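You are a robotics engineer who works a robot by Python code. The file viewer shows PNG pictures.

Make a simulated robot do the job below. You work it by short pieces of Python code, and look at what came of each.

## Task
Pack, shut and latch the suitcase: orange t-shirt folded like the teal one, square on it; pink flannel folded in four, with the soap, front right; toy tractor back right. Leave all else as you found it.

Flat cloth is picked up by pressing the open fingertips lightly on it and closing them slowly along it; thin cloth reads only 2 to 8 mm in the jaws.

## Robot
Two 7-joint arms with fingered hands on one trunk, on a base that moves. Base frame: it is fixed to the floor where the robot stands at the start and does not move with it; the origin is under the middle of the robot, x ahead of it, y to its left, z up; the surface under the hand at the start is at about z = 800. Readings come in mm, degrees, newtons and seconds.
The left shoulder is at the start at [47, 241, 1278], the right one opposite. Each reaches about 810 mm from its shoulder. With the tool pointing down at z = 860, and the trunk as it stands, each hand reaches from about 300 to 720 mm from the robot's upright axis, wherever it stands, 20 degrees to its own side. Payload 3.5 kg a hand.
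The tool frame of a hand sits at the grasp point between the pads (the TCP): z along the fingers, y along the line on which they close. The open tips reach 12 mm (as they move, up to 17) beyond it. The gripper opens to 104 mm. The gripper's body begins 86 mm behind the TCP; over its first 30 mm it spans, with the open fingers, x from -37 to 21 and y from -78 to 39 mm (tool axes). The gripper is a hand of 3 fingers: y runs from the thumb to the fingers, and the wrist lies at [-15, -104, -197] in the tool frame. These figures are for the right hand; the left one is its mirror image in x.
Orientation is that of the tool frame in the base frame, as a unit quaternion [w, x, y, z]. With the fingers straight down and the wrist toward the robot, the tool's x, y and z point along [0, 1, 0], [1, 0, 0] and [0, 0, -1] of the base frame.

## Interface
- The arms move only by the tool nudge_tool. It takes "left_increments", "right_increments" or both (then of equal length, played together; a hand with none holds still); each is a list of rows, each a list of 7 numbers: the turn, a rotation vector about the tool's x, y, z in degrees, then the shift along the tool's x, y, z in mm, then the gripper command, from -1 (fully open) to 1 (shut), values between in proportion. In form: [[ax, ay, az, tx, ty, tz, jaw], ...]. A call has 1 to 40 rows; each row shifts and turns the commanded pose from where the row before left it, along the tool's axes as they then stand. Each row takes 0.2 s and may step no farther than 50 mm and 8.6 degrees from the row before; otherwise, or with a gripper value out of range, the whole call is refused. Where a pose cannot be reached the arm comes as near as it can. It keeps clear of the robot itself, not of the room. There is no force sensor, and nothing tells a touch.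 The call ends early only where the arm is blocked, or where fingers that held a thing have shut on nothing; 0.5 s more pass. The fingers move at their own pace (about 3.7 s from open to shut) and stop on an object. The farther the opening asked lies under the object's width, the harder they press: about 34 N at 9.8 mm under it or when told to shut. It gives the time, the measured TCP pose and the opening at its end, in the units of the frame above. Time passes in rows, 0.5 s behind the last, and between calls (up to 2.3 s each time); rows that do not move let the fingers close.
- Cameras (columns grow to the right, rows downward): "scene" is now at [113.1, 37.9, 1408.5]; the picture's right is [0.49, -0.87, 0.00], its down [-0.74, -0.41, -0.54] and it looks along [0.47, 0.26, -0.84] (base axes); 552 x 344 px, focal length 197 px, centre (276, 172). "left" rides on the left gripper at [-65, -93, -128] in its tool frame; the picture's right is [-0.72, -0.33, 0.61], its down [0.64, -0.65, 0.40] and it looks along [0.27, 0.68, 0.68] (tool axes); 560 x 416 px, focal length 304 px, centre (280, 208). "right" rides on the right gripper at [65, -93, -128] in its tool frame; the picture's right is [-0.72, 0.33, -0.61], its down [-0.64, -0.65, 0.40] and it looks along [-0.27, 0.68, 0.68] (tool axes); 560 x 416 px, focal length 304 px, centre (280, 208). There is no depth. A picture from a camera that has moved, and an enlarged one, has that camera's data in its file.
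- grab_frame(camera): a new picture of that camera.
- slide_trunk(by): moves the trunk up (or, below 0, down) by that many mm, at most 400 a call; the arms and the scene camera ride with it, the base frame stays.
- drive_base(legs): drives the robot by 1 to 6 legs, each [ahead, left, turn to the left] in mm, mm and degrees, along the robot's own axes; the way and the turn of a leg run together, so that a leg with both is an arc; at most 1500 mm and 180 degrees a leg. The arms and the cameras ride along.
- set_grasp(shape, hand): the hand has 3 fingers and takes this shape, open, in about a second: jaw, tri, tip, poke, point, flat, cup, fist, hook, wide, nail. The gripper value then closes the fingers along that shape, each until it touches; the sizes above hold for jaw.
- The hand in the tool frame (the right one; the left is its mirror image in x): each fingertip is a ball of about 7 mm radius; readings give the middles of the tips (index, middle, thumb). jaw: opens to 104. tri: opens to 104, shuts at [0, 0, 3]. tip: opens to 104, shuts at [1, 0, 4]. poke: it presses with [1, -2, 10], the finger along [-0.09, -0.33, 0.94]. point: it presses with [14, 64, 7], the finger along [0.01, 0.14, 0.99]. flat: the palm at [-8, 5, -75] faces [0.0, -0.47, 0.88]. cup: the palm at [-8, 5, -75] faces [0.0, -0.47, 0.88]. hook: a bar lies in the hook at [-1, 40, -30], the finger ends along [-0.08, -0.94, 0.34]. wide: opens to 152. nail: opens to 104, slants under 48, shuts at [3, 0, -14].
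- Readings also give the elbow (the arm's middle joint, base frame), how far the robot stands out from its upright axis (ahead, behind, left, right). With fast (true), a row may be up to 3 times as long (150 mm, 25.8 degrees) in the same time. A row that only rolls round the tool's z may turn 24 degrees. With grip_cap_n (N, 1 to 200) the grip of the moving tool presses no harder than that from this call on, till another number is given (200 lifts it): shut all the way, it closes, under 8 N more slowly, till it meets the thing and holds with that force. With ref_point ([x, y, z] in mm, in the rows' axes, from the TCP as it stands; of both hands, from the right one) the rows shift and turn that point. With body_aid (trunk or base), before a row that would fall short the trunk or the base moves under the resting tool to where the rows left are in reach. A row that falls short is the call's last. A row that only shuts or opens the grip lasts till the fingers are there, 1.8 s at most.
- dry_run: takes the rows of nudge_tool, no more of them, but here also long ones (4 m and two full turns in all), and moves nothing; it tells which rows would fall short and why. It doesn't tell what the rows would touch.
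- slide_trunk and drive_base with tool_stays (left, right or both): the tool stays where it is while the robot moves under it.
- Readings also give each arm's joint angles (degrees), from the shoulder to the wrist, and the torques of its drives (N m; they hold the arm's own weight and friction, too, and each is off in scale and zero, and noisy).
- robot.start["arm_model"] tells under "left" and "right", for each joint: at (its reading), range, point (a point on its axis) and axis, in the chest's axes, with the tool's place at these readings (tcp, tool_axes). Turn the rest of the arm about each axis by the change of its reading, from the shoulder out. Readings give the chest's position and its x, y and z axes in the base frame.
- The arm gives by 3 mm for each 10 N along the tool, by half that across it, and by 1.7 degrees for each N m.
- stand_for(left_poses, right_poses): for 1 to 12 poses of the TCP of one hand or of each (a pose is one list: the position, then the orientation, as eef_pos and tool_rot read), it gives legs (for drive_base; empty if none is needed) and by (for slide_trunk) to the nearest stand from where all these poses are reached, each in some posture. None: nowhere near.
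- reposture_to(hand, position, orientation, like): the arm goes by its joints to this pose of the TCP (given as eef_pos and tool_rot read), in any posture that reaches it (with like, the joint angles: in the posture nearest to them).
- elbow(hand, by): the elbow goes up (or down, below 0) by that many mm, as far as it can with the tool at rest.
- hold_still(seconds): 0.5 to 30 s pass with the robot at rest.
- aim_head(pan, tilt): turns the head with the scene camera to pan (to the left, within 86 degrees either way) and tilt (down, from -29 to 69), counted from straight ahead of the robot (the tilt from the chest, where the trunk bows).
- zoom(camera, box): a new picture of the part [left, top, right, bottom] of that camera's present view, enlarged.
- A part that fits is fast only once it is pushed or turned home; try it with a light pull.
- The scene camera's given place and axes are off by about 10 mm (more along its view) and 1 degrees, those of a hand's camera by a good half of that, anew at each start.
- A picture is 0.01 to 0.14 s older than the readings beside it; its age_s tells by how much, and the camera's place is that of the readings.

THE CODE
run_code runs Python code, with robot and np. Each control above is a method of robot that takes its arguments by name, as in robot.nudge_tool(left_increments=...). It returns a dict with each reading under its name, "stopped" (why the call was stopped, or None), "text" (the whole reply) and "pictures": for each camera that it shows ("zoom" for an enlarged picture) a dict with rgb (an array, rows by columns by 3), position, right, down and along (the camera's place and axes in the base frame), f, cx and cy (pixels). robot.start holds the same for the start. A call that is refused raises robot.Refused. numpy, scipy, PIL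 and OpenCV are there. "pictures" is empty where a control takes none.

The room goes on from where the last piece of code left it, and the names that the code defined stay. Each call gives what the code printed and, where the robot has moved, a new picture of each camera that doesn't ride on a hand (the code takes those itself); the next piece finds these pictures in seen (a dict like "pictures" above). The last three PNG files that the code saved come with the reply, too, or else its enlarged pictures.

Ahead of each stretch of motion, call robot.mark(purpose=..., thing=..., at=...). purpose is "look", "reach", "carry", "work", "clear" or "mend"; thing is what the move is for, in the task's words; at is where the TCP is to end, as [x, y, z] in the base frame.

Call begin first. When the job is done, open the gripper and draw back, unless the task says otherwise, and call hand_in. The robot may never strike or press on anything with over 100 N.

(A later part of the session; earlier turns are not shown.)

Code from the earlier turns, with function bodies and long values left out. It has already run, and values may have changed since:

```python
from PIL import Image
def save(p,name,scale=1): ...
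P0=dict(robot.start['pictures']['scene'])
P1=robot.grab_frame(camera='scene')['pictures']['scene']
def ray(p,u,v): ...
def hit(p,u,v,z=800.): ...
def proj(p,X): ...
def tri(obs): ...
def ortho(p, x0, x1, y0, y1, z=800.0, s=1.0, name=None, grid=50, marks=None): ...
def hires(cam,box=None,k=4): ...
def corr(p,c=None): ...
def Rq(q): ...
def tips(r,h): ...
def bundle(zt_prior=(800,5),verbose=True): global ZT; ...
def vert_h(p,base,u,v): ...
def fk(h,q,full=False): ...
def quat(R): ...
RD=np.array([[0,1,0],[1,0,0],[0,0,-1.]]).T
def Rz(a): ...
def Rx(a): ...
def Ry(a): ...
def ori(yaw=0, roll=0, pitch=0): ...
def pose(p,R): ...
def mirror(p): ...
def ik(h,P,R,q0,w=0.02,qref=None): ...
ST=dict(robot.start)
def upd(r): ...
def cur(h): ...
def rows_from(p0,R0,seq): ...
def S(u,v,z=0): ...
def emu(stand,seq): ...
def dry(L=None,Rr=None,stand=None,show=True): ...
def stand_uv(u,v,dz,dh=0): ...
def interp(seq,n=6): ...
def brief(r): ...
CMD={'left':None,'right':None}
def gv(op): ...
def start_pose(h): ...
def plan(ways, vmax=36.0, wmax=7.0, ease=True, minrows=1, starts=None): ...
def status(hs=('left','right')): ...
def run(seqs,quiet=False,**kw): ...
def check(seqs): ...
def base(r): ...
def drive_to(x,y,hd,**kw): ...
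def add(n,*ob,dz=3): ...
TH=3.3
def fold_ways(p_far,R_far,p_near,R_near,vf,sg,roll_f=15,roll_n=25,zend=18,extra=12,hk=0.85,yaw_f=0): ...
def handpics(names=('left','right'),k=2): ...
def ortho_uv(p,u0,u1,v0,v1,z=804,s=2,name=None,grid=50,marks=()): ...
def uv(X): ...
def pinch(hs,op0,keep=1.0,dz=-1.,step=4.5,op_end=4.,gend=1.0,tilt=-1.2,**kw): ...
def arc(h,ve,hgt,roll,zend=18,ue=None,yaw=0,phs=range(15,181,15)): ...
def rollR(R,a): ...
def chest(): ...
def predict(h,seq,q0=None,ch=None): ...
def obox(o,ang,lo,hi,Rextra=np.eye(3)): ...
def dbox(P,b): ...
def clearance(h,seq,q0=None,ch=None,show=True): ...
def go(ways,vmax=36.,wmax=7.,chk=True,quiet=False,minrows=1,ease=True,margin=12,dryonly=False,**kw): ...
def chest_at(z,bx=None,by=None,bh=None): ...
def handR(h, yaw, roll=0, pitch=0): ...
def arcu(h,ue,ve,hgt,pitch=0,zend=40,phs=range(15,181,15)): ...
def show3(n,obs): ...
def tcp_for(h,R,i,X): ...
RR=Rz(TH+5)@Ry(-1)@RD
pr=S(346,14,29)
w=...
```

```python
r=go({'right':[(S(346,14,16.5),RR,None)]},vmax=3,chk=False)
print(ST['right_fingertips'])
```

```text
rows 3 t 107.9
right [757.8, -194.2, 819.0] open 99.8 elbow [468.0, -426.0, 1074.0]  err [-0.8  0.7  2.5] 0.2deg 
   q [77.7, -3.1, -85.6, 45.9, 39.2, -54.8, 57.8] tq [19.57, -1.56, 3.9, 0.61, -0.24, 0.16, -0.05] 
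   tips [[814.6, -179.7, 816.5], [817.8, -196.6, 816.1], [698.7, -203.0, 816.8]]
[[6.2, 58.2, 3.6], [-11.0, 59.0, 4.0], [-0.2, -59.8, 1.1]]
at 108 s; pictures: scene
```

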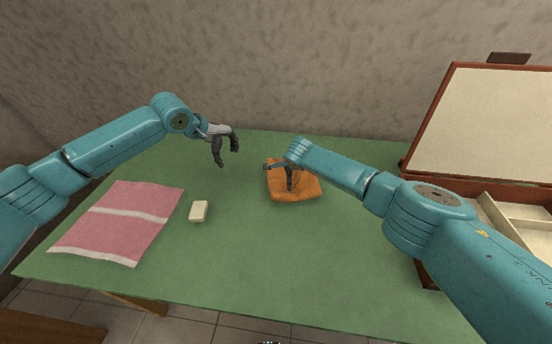

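```python
def turnway(t):
    return (S(346+(150-346)*t,14+(-40-14)*t,15.6+0.7*t),Rz(TH+5+164*t)@Ry(-1)@RD,None)
print(go({'right':[turnway(t) for t in np.linspace(0.03,1,12)]},dryonly=True))
robot.mark(purpose='work',thing='orange t-shirt',at=[float(x) for x in turnway(1)[0]])
r=go({'right':[turnway(t) for t in (0.005,0.12,0.24,0.36)]},vmax=12,wmax=5.5)
PL,PR=handpics()
H4=hires('scene',[230,130,360,260],6);save(H4,'h.png')
```

```text
dry: every row is in reach
right clear {'upper': (119, 'case', 11), 'fore': (125, 'case', 11), 'wrist': (101, 'table', 9), 'cam': (111, 'table', 1)} end q [  77.   -0.  -83.   43.  101. -102. -125.] elbow [ 470. -440. 1073.] ikerr 0.0
True
dry: every row is in reach
right clear {'upper': (123, 'case', 12), 'fore': (129, 'case', 12), 'wrist': (101, 'table', 12), 'cam': (111, 'table', 2)} end q [ 75.  14. -82.  62.  83. -45. -23.] elbow [ 468. -519. 1063.] ikerr 0.0
rows 13 t 111.0
right [688.8, -217.9, 817.5] open 101.8 elbow [468.0, -521.0, 1066.0]  err [-0.5  0.5  1.6] 0.4deg 
   q [75.4, 14.8, -82.7, 62.9, 83.1, -44.6, -22.2] tq [19.43, -0.88, 5.56, 1.14, 0.08, 0.11, -0.01] 
   tips [[705.8, -161.8, 815.2], [723.5, -167.9, 815.0], [664.7, -274.8, 815.9]]
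at 111 s; pictures: scene, left.png, right.png, h.png
```

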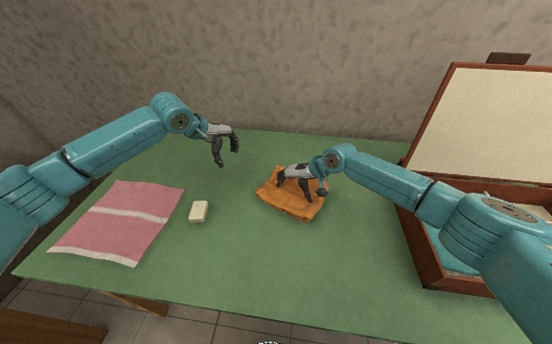

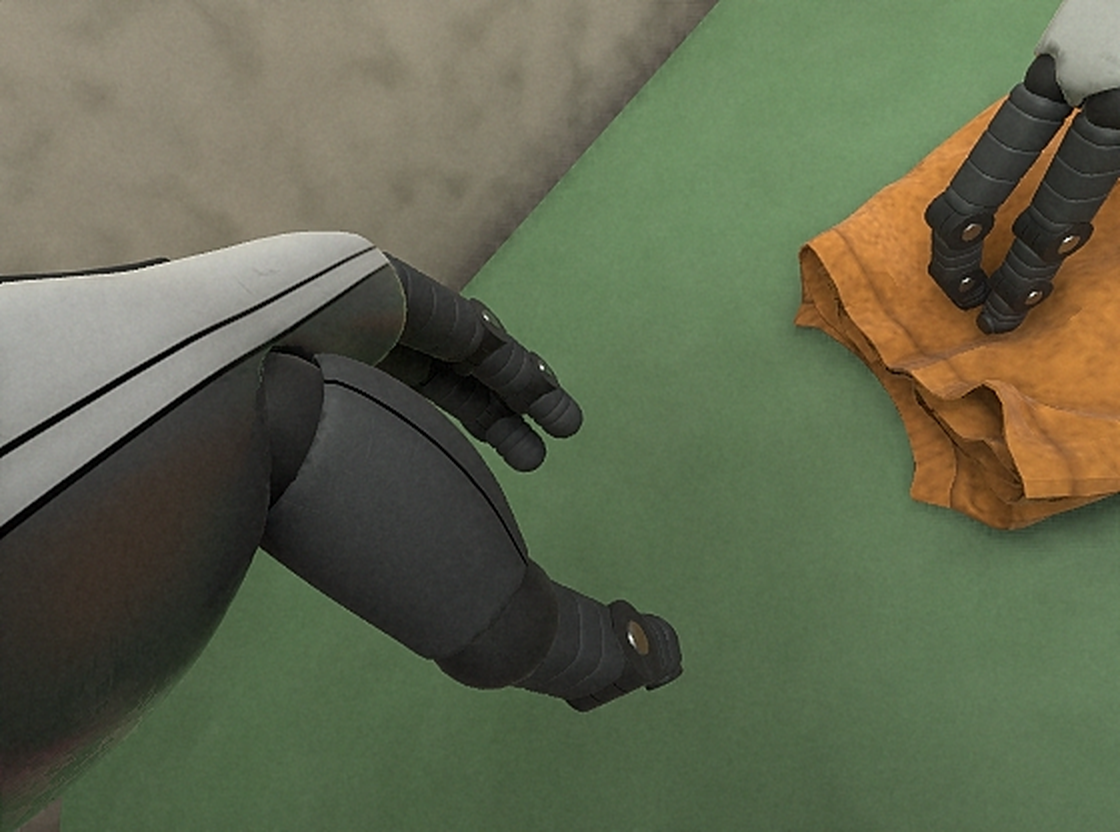

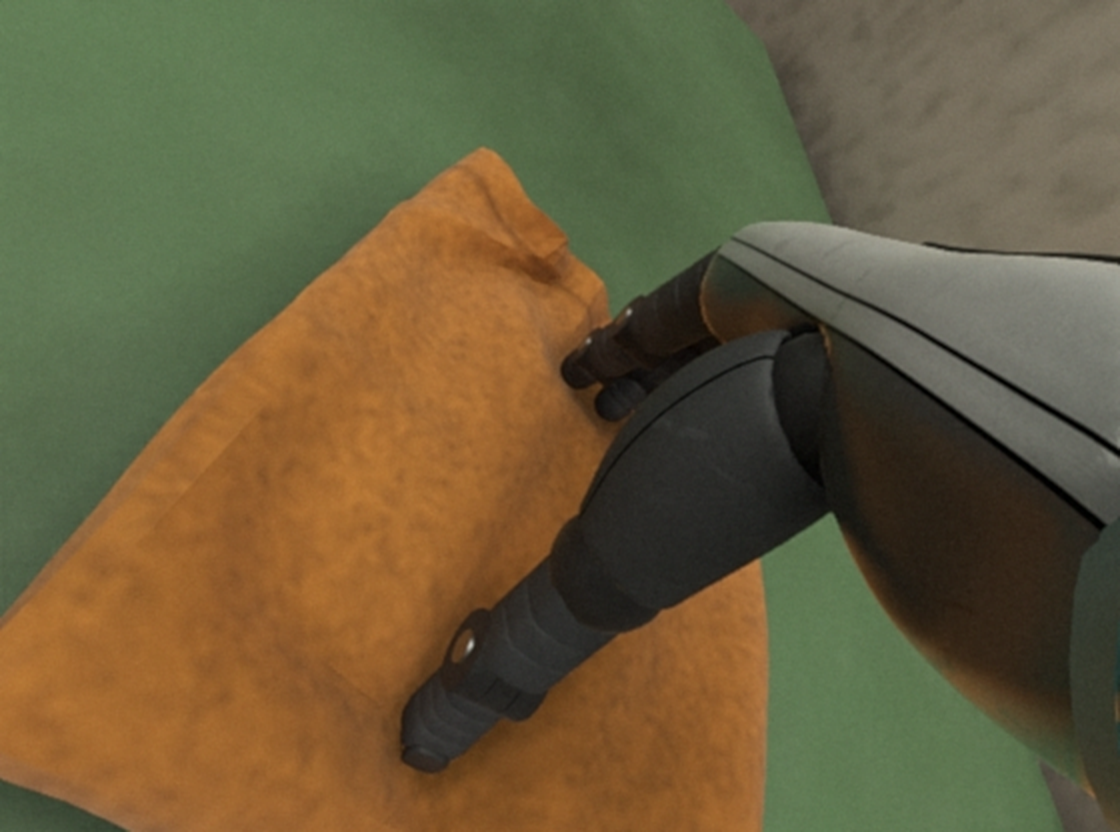

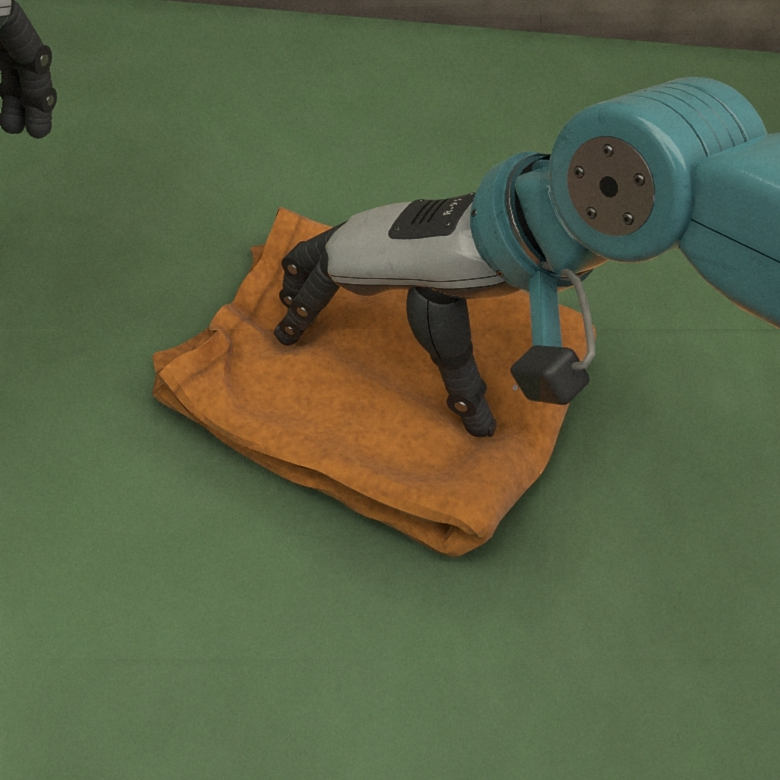

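```python
def tw2(t):
    p,R,g=turnway(t);return (p-[0,0,0.6],R,g)
r=go({'right':[tw2(t) for t in (0.48,0.6,0.72,0.86,1.0)]},vmax=12,wmax=5.5)
PL,PR=handpics()
H4=hires('scene',[230,150,380,300],6);save(H4,'h.png')
```

```text
dry: every row is in reach
right clear {'upper': (121, 'case', 3), 'fore': (127, 'case', 3), 'wrist': (100, 'table', 3), 'cam': (111, 'table', 16)} end q [  77.   -1.  -84.   42.  102. -101. -125.] elbow [ 470. -439. 1074.] ikerr 0.0
rows 21 t 115.7
right [565.7, -258.2, 816.9] open 101.2 elbow [472.1, -444.0, 1075.0]  err [-0.4  1.9  1.2] 0.8deg 
   q [78.0, 0.4, -84.8, 44.5, 103.3, -100.1, -124.3] tq [18.6, -0.84, 4.1, 0.22, 0.22, -0.41, -0.03] 
   tips [[507.5, -255.3, 815.8], [508.4, -239.6, 814.1], [625.0, -266.8, 814.0]]
at 116 s; pictures: scene, left.png, right.png, h.png
```

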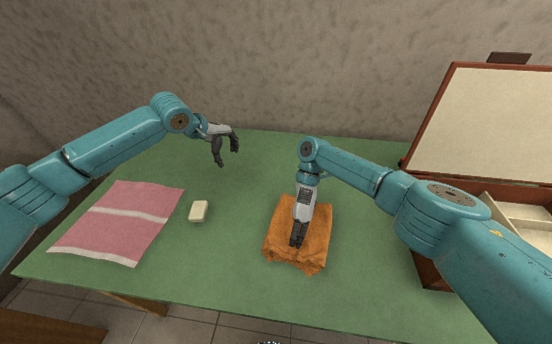

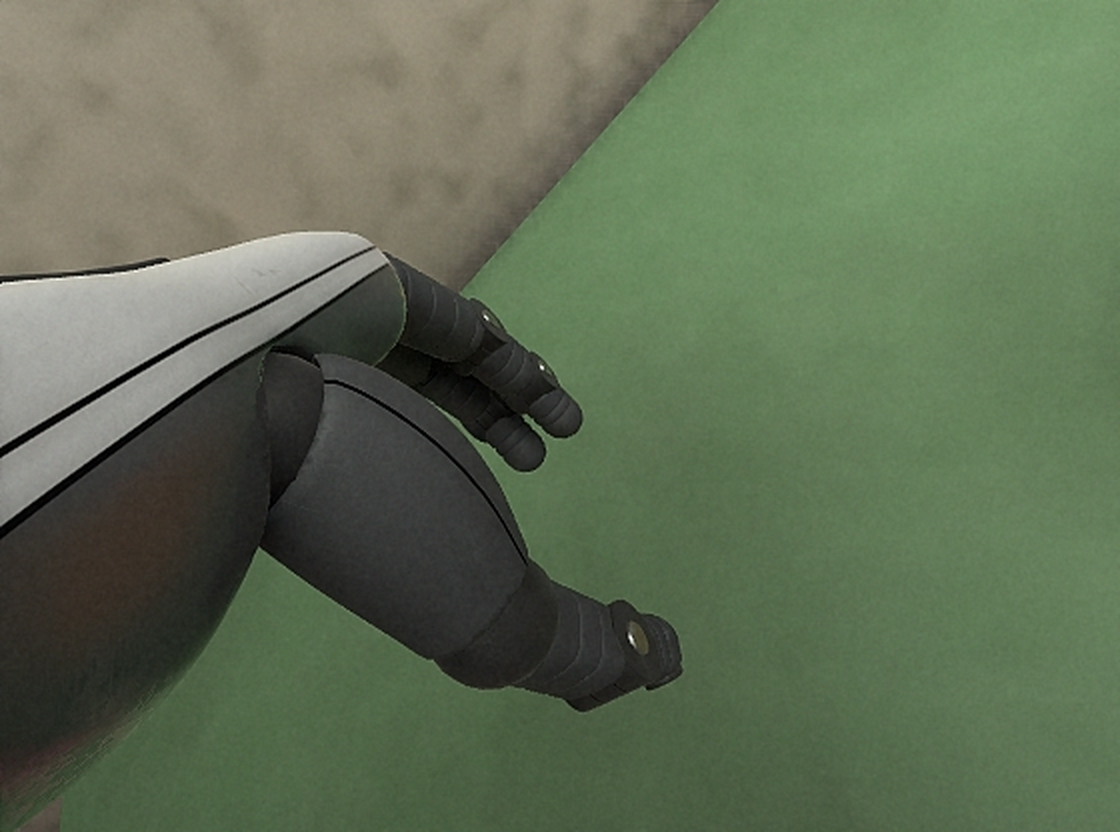

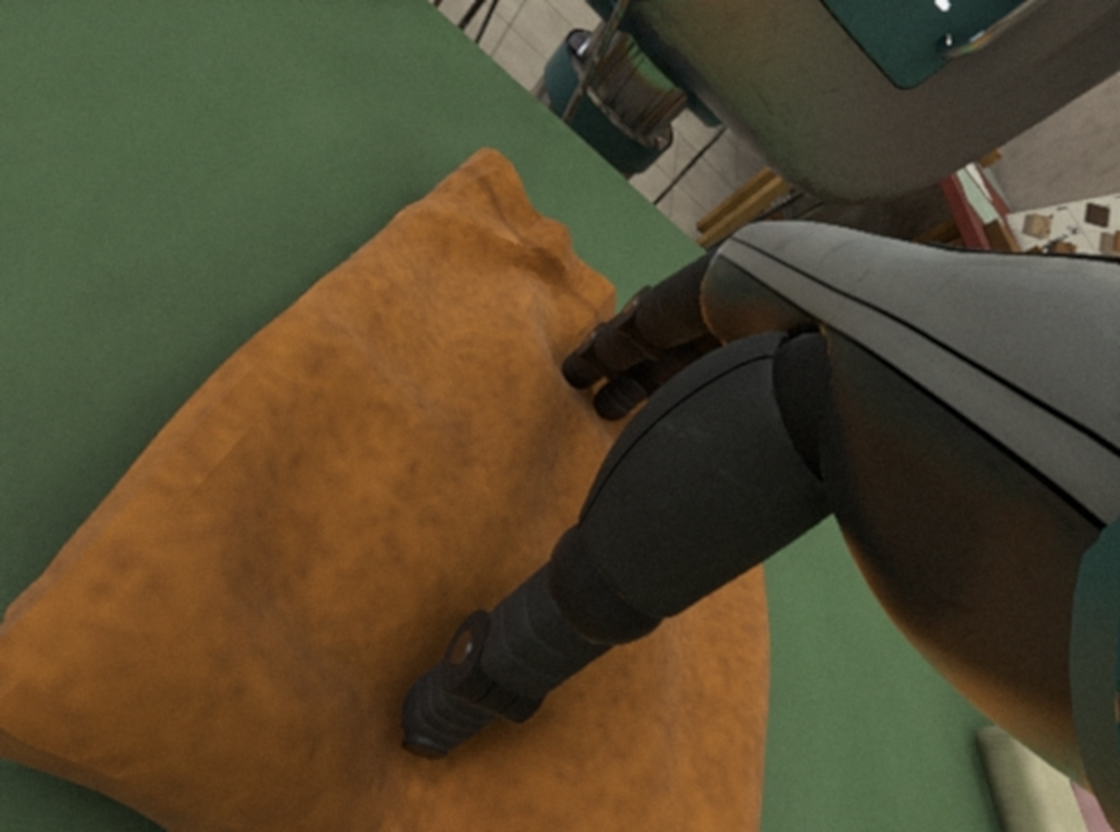

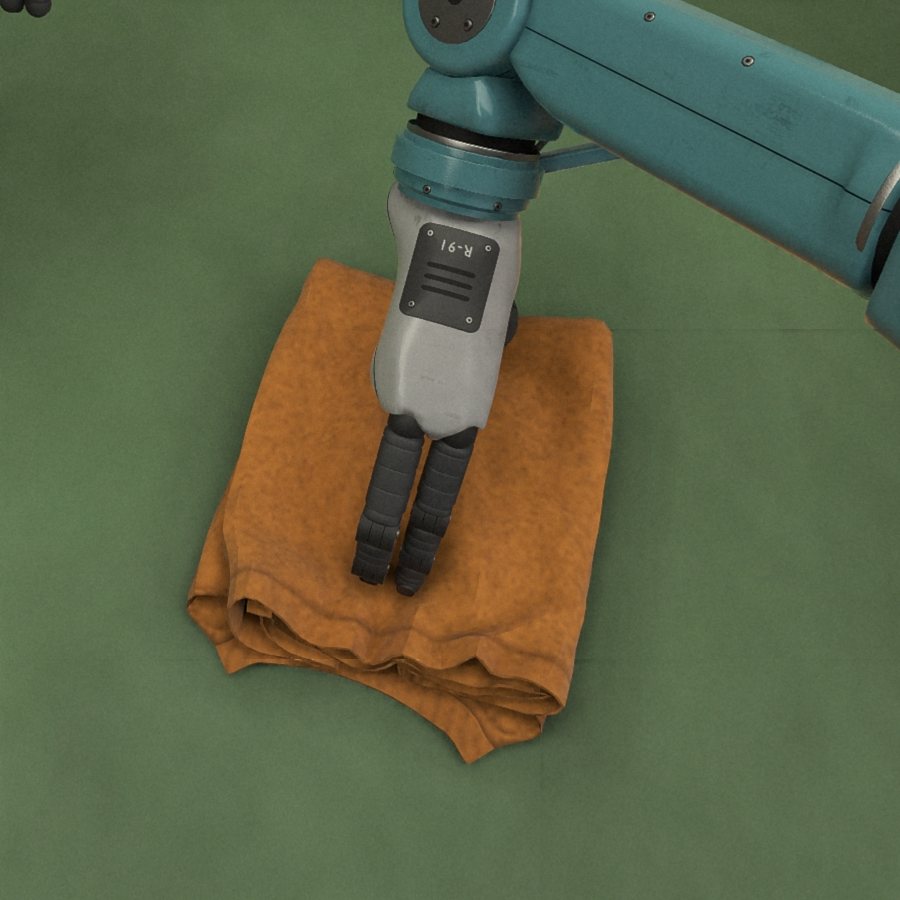

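```python
ortho_uv(H4,0,300,-180,100,z=820,s=3,grid=25,name='o0.png')
pc,Rc=start_pose('right')
w={'right':[(pc+[0,0,45],Rc,-0.8),(S(190,-80,90),ori(TH+115),gv(70)),(S(225,-105,90),ori(TH+60),gv(52)),(S(232,-98,80),handR('right',15,6,-4),gv(48))],
   'left':[(S(295,200,122),handR('left',15,6),None),(S(270,150,110),handR('left',15,6),None),(S(245,80,95),handR('left',15,6),gv(52)),(S(235,18,80),handR('left',15,6,-4),gv(48))]}
robot.mark(purpose='reach',thing='orange t-shirt',at=[float(x) for x in S(232,-95,15)])
r=go(w,vmax=30,wmax=8.3)
PL,PR=handpics()
H4=hires('scene',[230,150,380,300],6);save(H4,'h.png')
```

```text
dry: every row is in reach
right clear {'upper': (130, 'case', 21), 'fore': (135, 'case', 21), 'wrist': (114, 'table', 0), 'cam': (124, 'table', 0)} end q [ 74.  35. -75. 101.  48. -67.  54.] elbow [ 439. -623. 1074.] ikerr 0.0
left clear {'upper': (175, 'table', 21), 'fore': (181, 'table', 21), 'wrist': (166, 'table', 21), 'cam': (190, 'table', 21)} end q [ 68.  21. -67.  95.  40. -76.  53.] elbow [ 414.   91. 1038.] ikerr 0.0
rows 22 t 120.6
right [650.1, -312.7, 880.9] open 48.2 elbow [440.0, -625.0, 1078.0]  err [-1.2  0.6  0.9] 0.6deg 
   q [74.8, 35.4, -77.2, 101.8, 48.5, -66.3, 55.9] tq [17.31, 0.66, 7.72, 1.23, -0.34, 0.33, 0.02] 
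   tips [[677.2, -297.4, 876.2], [682.8, -313.1, 873.5], [619.4, -322.8, 879.1]]
left [646.5, -196.7, 880.4] open 49.0 elbow [414.0, 91.0, 1037.0]  err [-1.1  0.6  0.4] 0.3deg 
   q [67.4, 21.0, -67.0, 95.1, 40.0, -75.9, 53.3] tq [12.31, -0.46, 5.6, 3.39, -0.23, 0.41, -0.05] 
   tips [[676.4, -210.1, 875.2], [678.4, -193.1, 872.7], [614.3, -190.4, 879.9]]
at 121 s; pictures: scene, left.png, right.png, h.png
```

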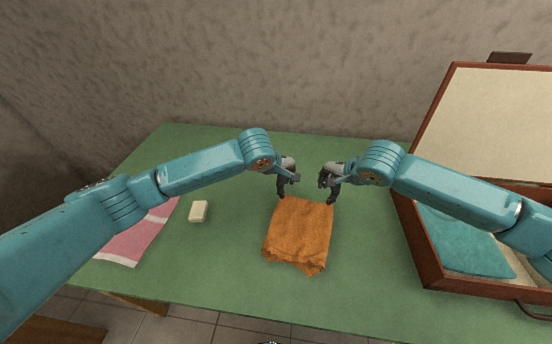

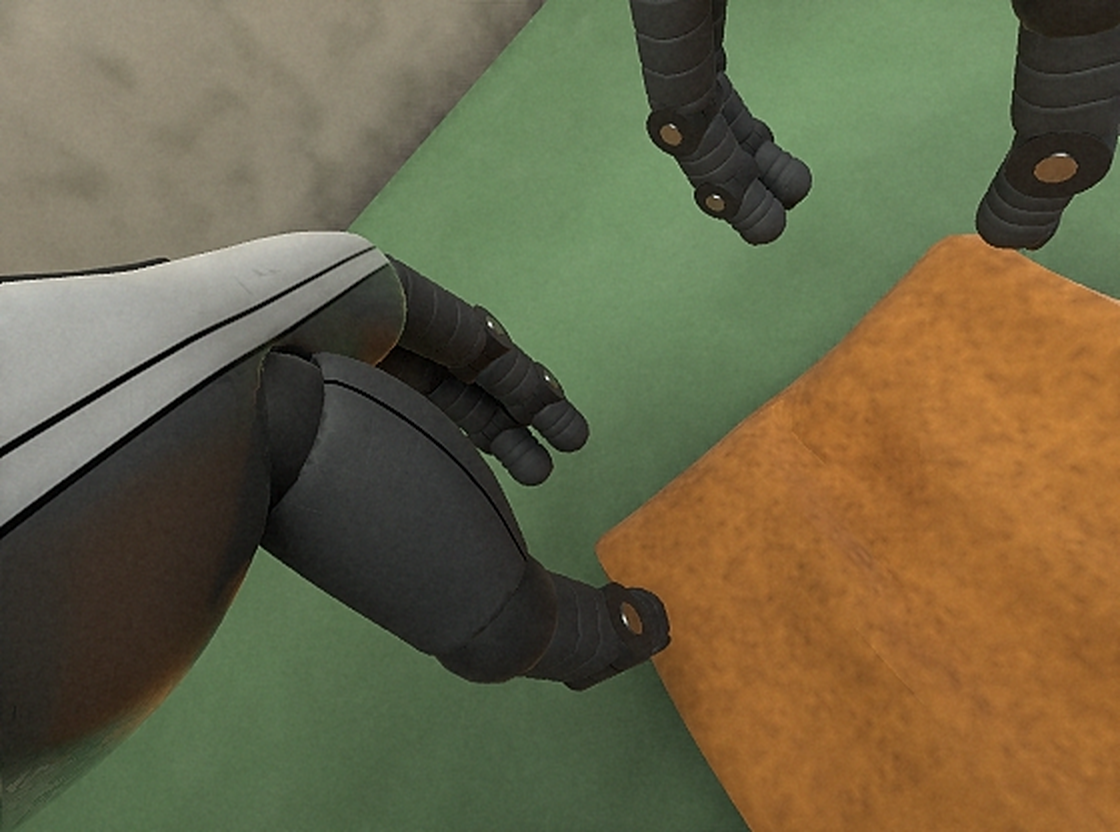

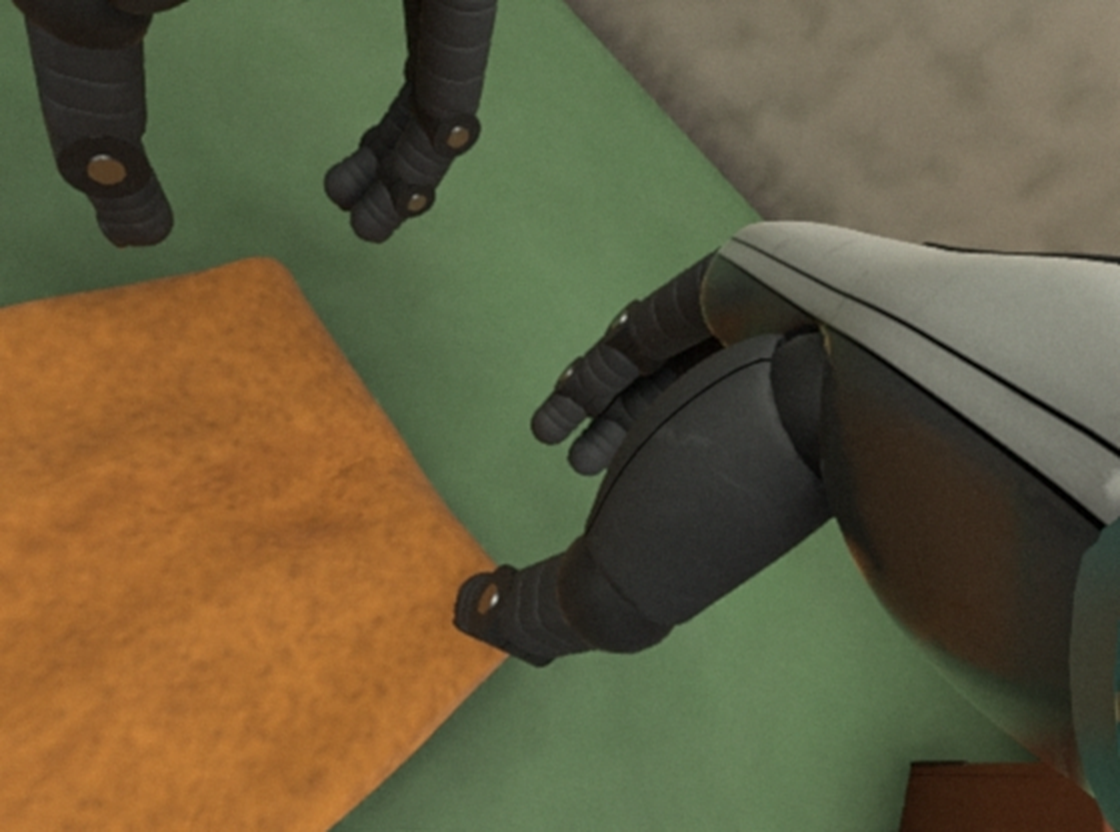

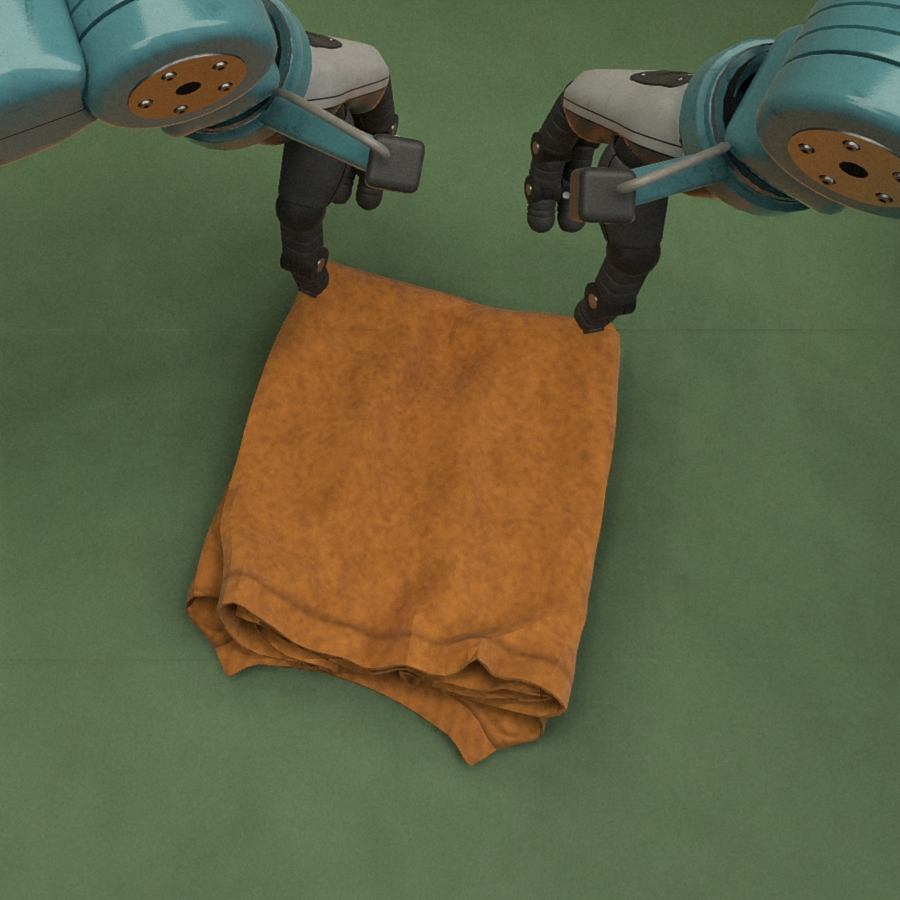

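```python
show3('cornerL',[(PL,599/2,548/2),(PR,268/2,260/2)])
show3('cornerR',[(PL,948/2,238/2),(H4,615,327)])
c4=corr(H4)
print('peaks',uv(hit(c4,230,675,803)),uv(hit(c4,470,765,803)),'shoulders',uv(hit(c4,187,608,808)),uv(hit(c4,543,737,808)))
a=ortho_uv(H4,0,300,-170,70,z=822,s=2,grid=20)
b=ortho_uv(PL,0,300,-170,70,z=822,s=2,grid=20)
c=ortho_uv(PR,0,300,-170,70,z=822,s=2,grid=20)
Image.fromarray(np.hstack([a,b,c])).save('o0.png')
```

```text
cornerL [249.7  28.4] z 835.2 [array([1.1, 1.1]), array([ 1.3, -0.9])]
cornerR [ 235.  -129.4] z 825.8 [array([-0. , -0.1]), array([-0.1,  0.1])]
peaks [41.89361914 42.1700003 ] [ 20.39162607 -62.23583905] shoulders [66.0171327  65.64347652] [ 33.90665438 -91.57242034]
at 121 s; pictures: o0.png
```

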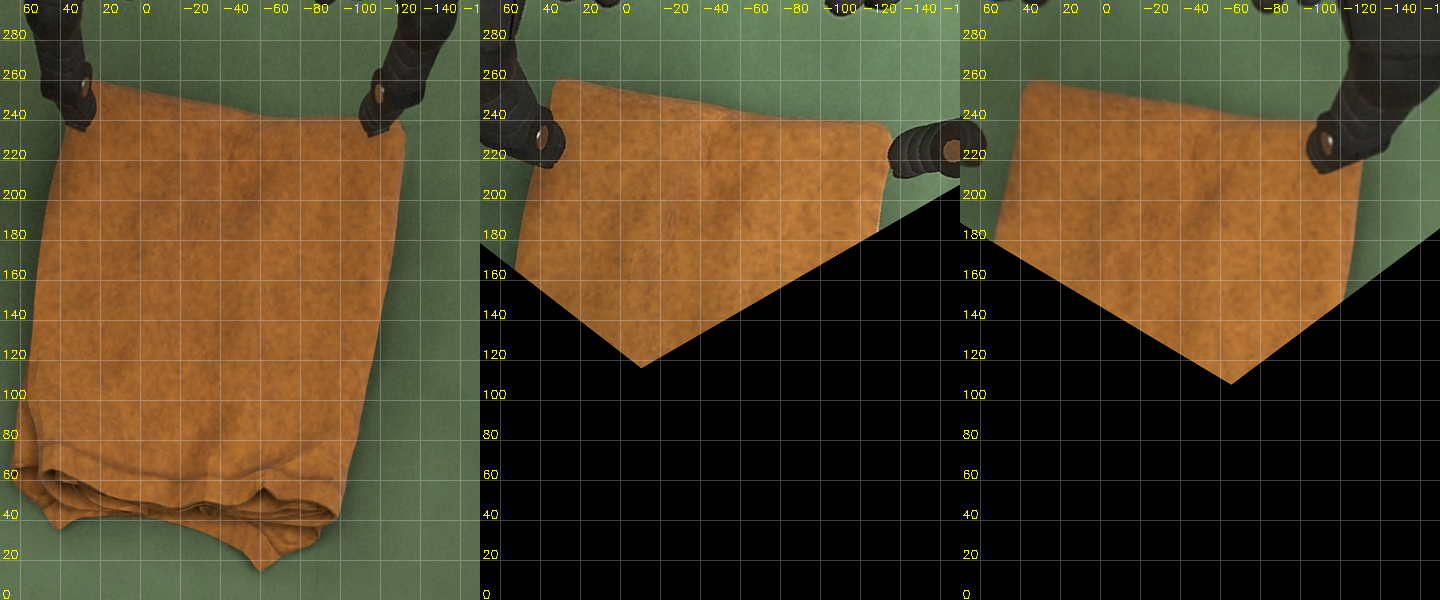

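```python
def sync(h):
    CMD[h]=None
def hR(h,yaw,roll,pitch,head): return Rz(head)@handR(h,yaw,roll,pitch)
for h in('left','right'): sync(h)
A=-9.;av=np.array([np.cos(np.radians(A)),np.sin(np.radians(A))])
TH_W={};w={}
for h,e in(('left',np.array([251.,5.])),('right',np.array([237.,-101.]))):
    R=hR(h,15,6,-6.5,A);f=e+av*13
    sx=1 if h=='right' else -1
    mid=np.array([-2.5*sx,28.5,3.8]);P=S(f[0],f[1],10.3)-R@mid
    TH_W[h]=P+R@[0,-28.5,3.2]
    print(h,uv(P).round(1),P[2].round(1),'thumb',uv(TH_W[h]).round(1),TH_W[h][2].round(1))
    w[h]=[(P+[0,0,30],R,gv(42)),(P,R,gv(42))]
r=go(w,vmax=11)
PL,PR=handpics()
```

```text
left [237.6  12.6] 817.5 thumb [211.2  23.9] 817.5
right [ 221.9 -104. ] 817.5 thumb [ 193.3 -106.7] 817.5
dry: every row is in reach
left clear {'upper': (157, 'table', 7), 'fore': (163, 'table', 7), 'wrist': (105, 'table', 7), 'cam': (131, 'table', 7)} end q [ 64.  19. -70.  84.  44. -64.  40.] elbow [ 408.   80. 1020.] ikerr 0.0
right clear {'upper': (108, 'case', 7), 'fore': (102, 'case', 7), 'wrist': (105, 'table', 7), 'cam': (131, 'table', 7)} end q [ 68.  34. -79.  98.  41. -65.  66.] elbow [ 431. -617. 1049.] ikerr 0.0
rows 8 t 122.5
left [650.1, -202.7, 818.7] open 42.8 elbow [408.0, 79.0, 1020.0]  err [-0.4 -0.1  1.2] 0.2deg 
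   q [63.9, 18.8, -69.1, 83.8, 44.4, -64.8, 39.2] tq [12.05, -0.97, 4.7, 3.24, -0.1, 0.29, -0.03] 
   tips [[673.0, -218.8, 812.1], [679.8, -202.5, 810.1], [622.3, -193.3, 818.8]]
right [641.0, -319.9, 817.5] open 42.0 elbow [431.0, -617.1, 1051.0]  err [-0.5 -0.   0. ] 0.7deg 
   q [68.9, 33.7, -80.2, 98.1, 41.1, -64.9, 65.1] tq [16.7, 0.45, 6.56, 1.33, -0.3, 0.15, -0.07] 
   tips [[666.9, -308.7, 811.0], [670.0, -325.3, 808.5], [611.8, -324.7, 817.4]]
at 123 s; pictures: scene, left.png, right.png
```

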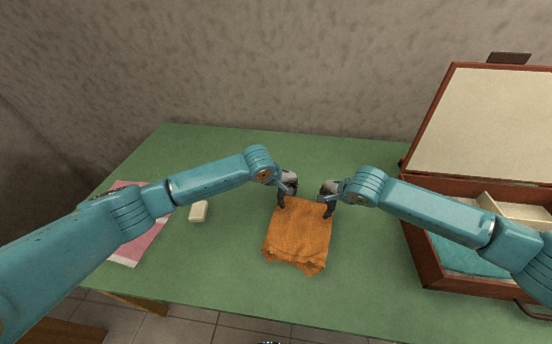

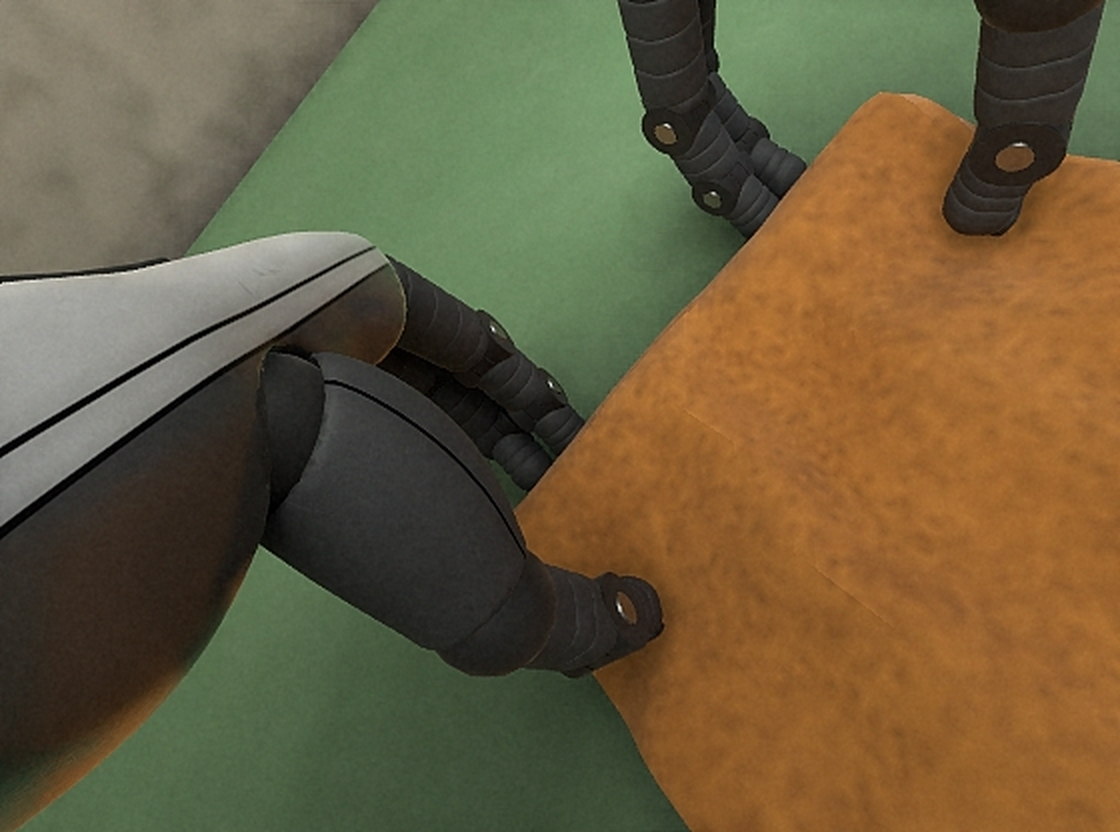

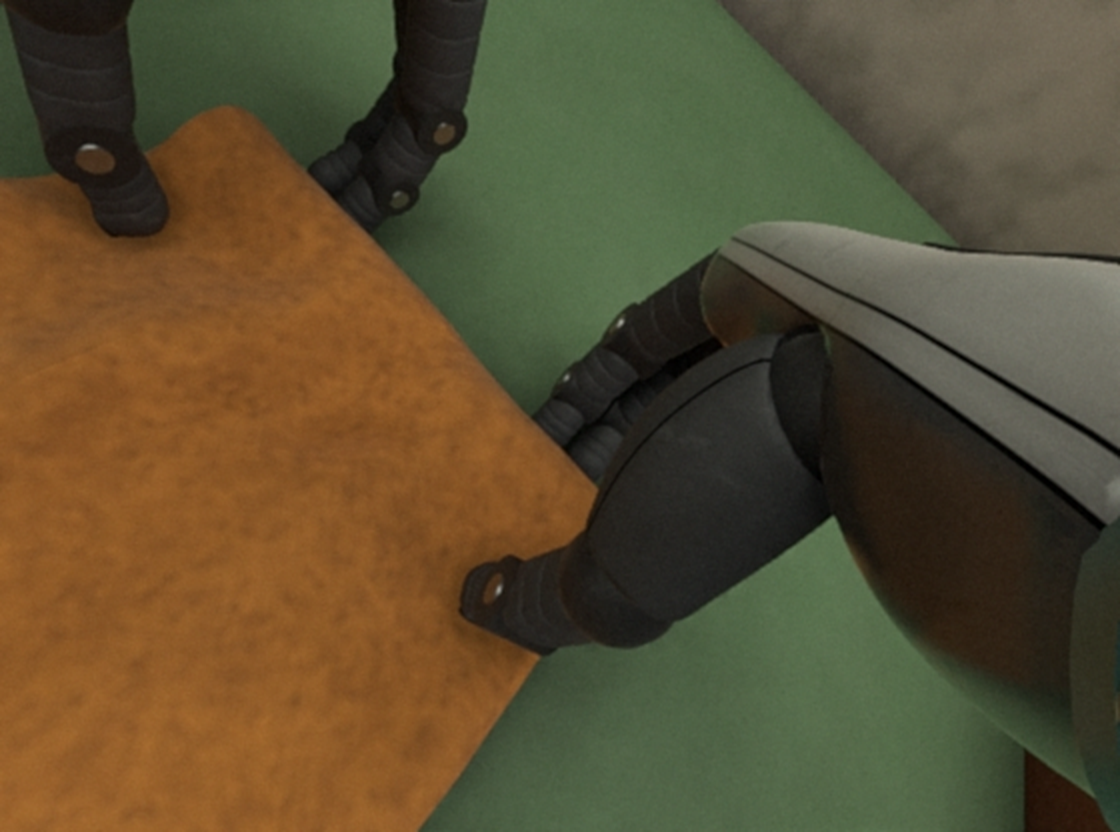

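```python
seqs={}
for h in('left','right'):
    s=[]
    ops=[38,34,30,26,22,18,13,7,0,0,0]
    for o in ops:
        oe=max(o,17);t=(42-oe)/25
        R=hR(h,15,6,-6.5-5.5*t,A)
        s.append((TH_W[h]-[0,0,(0.8 if h=='left' else 0)]-R@[0,-(oe/2+7.5),3.2],R,gv(1.0) if o==0 else gv(o)))
    seqs[h]=s
robot.mark(purpose='reach',thing='orange t-shirt',at=[float(x) for x in seqs['right'][-1][0]])
r=run(seqs,grip_cap_n=14)
for h in seqs: print(ST[h+'_fingertips'])
PL,PR=handpics()
HLh=hires('left',[290,0,560,200],3);save(HLh,'a.png')
```

```text
rows 11 t 125.3
left [639.3, -198.0, 818.0] open 11.2 elbow [412.0, 78.0, 1027.0]  err [0.4 0.2 1.5] 0.4deg 
   q [65.5, 18.5, -69.8, 82.0, 49.8, -67.7, 38.0] tq [11.86, 0.55, 4.38, 2.6, -0.15, -0.18, -0.16] 
   tips [[646.6, -208.7, 813.7], [652.1, -192.3, 810.7], [631.7, -196.2, 818.8]]
right [629.1, -322.0, 817.4] open 12.0 elbow [432.0, -617.0, 1054.0]  err [-0.2 -0.1  0.1] 0.3deg 
   q [69.3, 33.8, -79.3, 97.0, 47.7, -66.5, 62.8] tq [16.34, 1.49, 5.63, 0.68, -0.19, -0.25, -0.14] 
   tips [[638.5, -313.5, 813.4], [640.8, -331.4, 810.6], [620.0, -321.3, 818.6]]
[[-7.0, 11.3, 3.2], [10.6, 11.2, 3.6], [-0.9, -7.8, 0.9]]
[[6.4, 11.3, 2.8], [-11.8, 11.1, 2.8], [2.1, -8.9, 1.0]]
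at 125 s; pictures: scene, left.png, right.png, a.png
```

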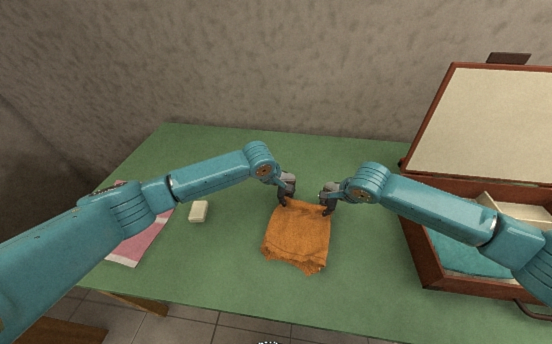

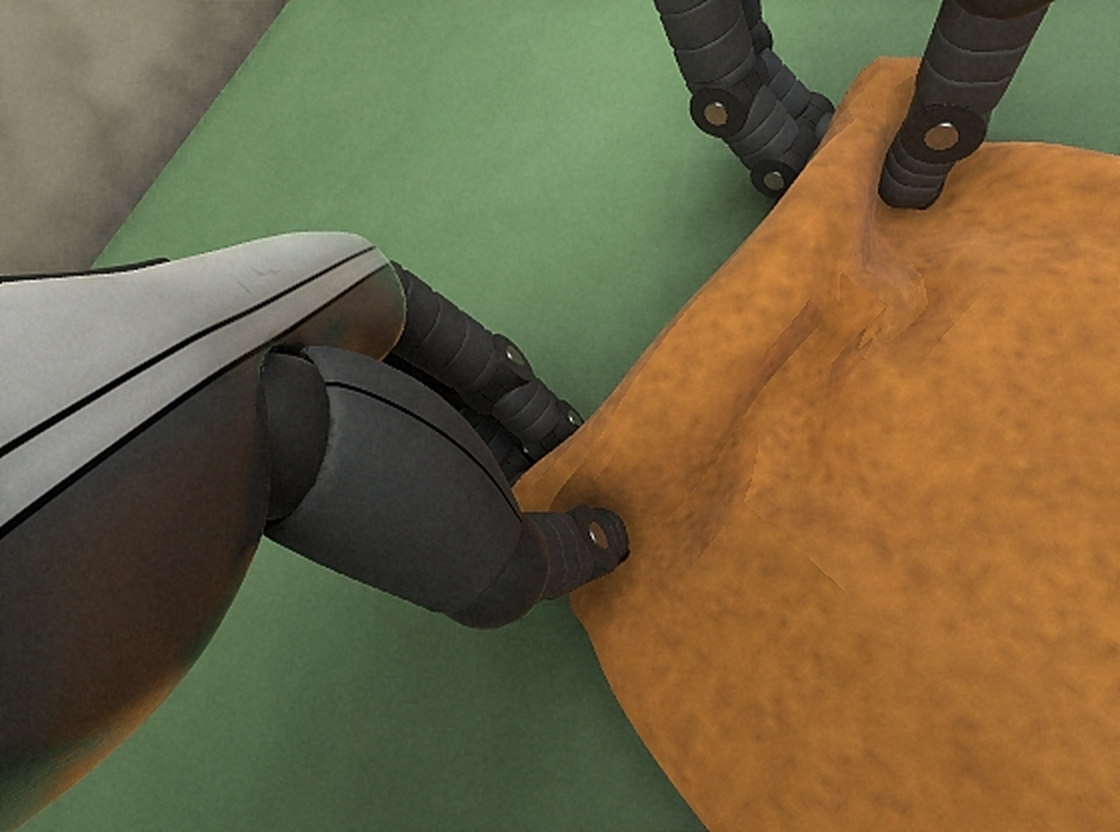

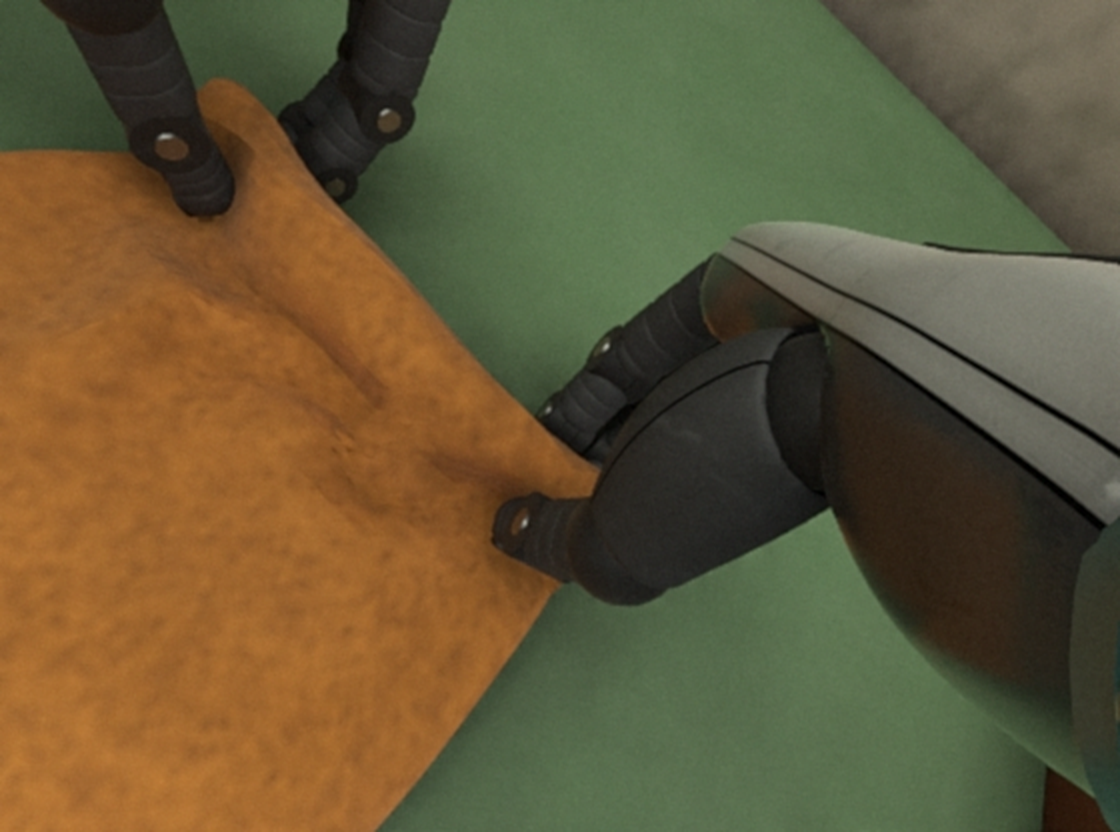

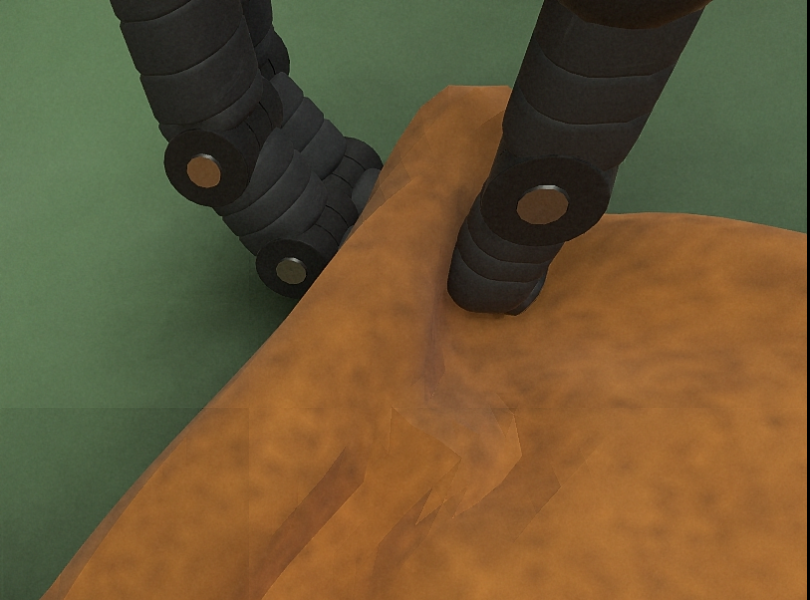

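```python
c1=corr(P1)
print('right leg foot',hit(c1,662/2,422/2,0).round(), 'left leg foot',hit(corr(P0),492/2,463/2,0).round())
pl,RL=start_pose('left');pr,RR=start_pose('right')
mid=(pl+pr)/2;d=pl-pr;SEP=np.linalg.norm(d[:2]);ang=np.degrees(np.arctan2(d[1],d[0]))-90-TH
print(uv(mid),SEP,ang)
def pair(u,v,z,head,pitch,sep=None,yaw=15,roll=6):
    sep=SEP if sep is None else sep;out={}
    for h,sg in(('left',1),('right',-1)):
        o=Rz(head)@[0,sg*sep/2,0]
        out[h]=(S(u+o[0],v+o[1],z),hR(h,yaw,roll,pitch,head),None)
    return out
def pairs(lst): 
    ps=[pair(*a) for a in lst];return {h:[p[h] for p in ps] for h in('left','right')}
u0,v0=uv(mid)
robot.mark(purpose='carry',thing='orange t-shirt',at=[float(x) for x in S(115,-530,55)])
r=go(pairs([(u0-4,v0,50,ang,-12),(u0-25,v0+6,140,ang*.7,-8),(u0-35,v0+25,235,ang*.2,-3),(u0-35,-3,262,0,0)]),vmax=20)
PL,PR=handpics()
H4=hires('scene',[200,100,380,300],5);save(H4,'h.png')
```

```text
right leg foot [  431. -1073.     0.] left leg foot [345. 396.   0.]
[217.95809861 -43.87536802] 124.10295399940674 -7.728238156377134
dry: every row is in reach
left clear {'upper': (166, 'table', 0), 'fore': (172, 'table', 0), 'wrist': (114, 'table', 0), 'cam': (147, 'table', 0)} end q [ 83.  29. -57. 116.  57. -97.  60.] elbow [ 427.  132. 1122.] ikerr 0.0
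right clear {'upper': (116, 'case', 0), 'fore': (112, 'case', 0), 'wrist': (115, 'table', 0), 'cam': (147, 'table', 0)} end q [ 93.  32. -68. 115.  62. -88.  65.] elbow [ 466. -610. 1163.] ikerr 0.0
rows 15 t 128.8
left [593.1, -160.1, 1062.7] open 11.0 elbow [429.0, 129.0, 1121.0]  err [-0.2 -0.8  0.7] 0.3deg 
   q [83.0, 27.9, -56.0, 115.8, 56.1, -97.9, 59.5] tq [12.55, -0.11, 5.4, 0.89, -0.36, 0.06, -0.12] 
   tips [[602.7, -169.5, 1060.2], [606.1, -152.4, 1058.1], [585.3, -159.5, 1061.9]]
right [600.5, -283.0, 1061.4] open 11.0 elbow [466.0, -609.0, 1163.0]  err [ 0.1  0.2 -0.6] 0.4deg 
   q [92.7, 32.2, -68.0, 115.2, 62.4, -88.3, 64.5] tq [17.62, 0.45, 7.22, -0.59, -0.52, 0.13, -0.07] 
   tips [[609.3, -274.3, 1059.2], [614.6, -290.3, 1057.3], [591.3, -284.9, 1060.5]]
at 131 s; pictures: scene, left.png, right.png, h.png
```

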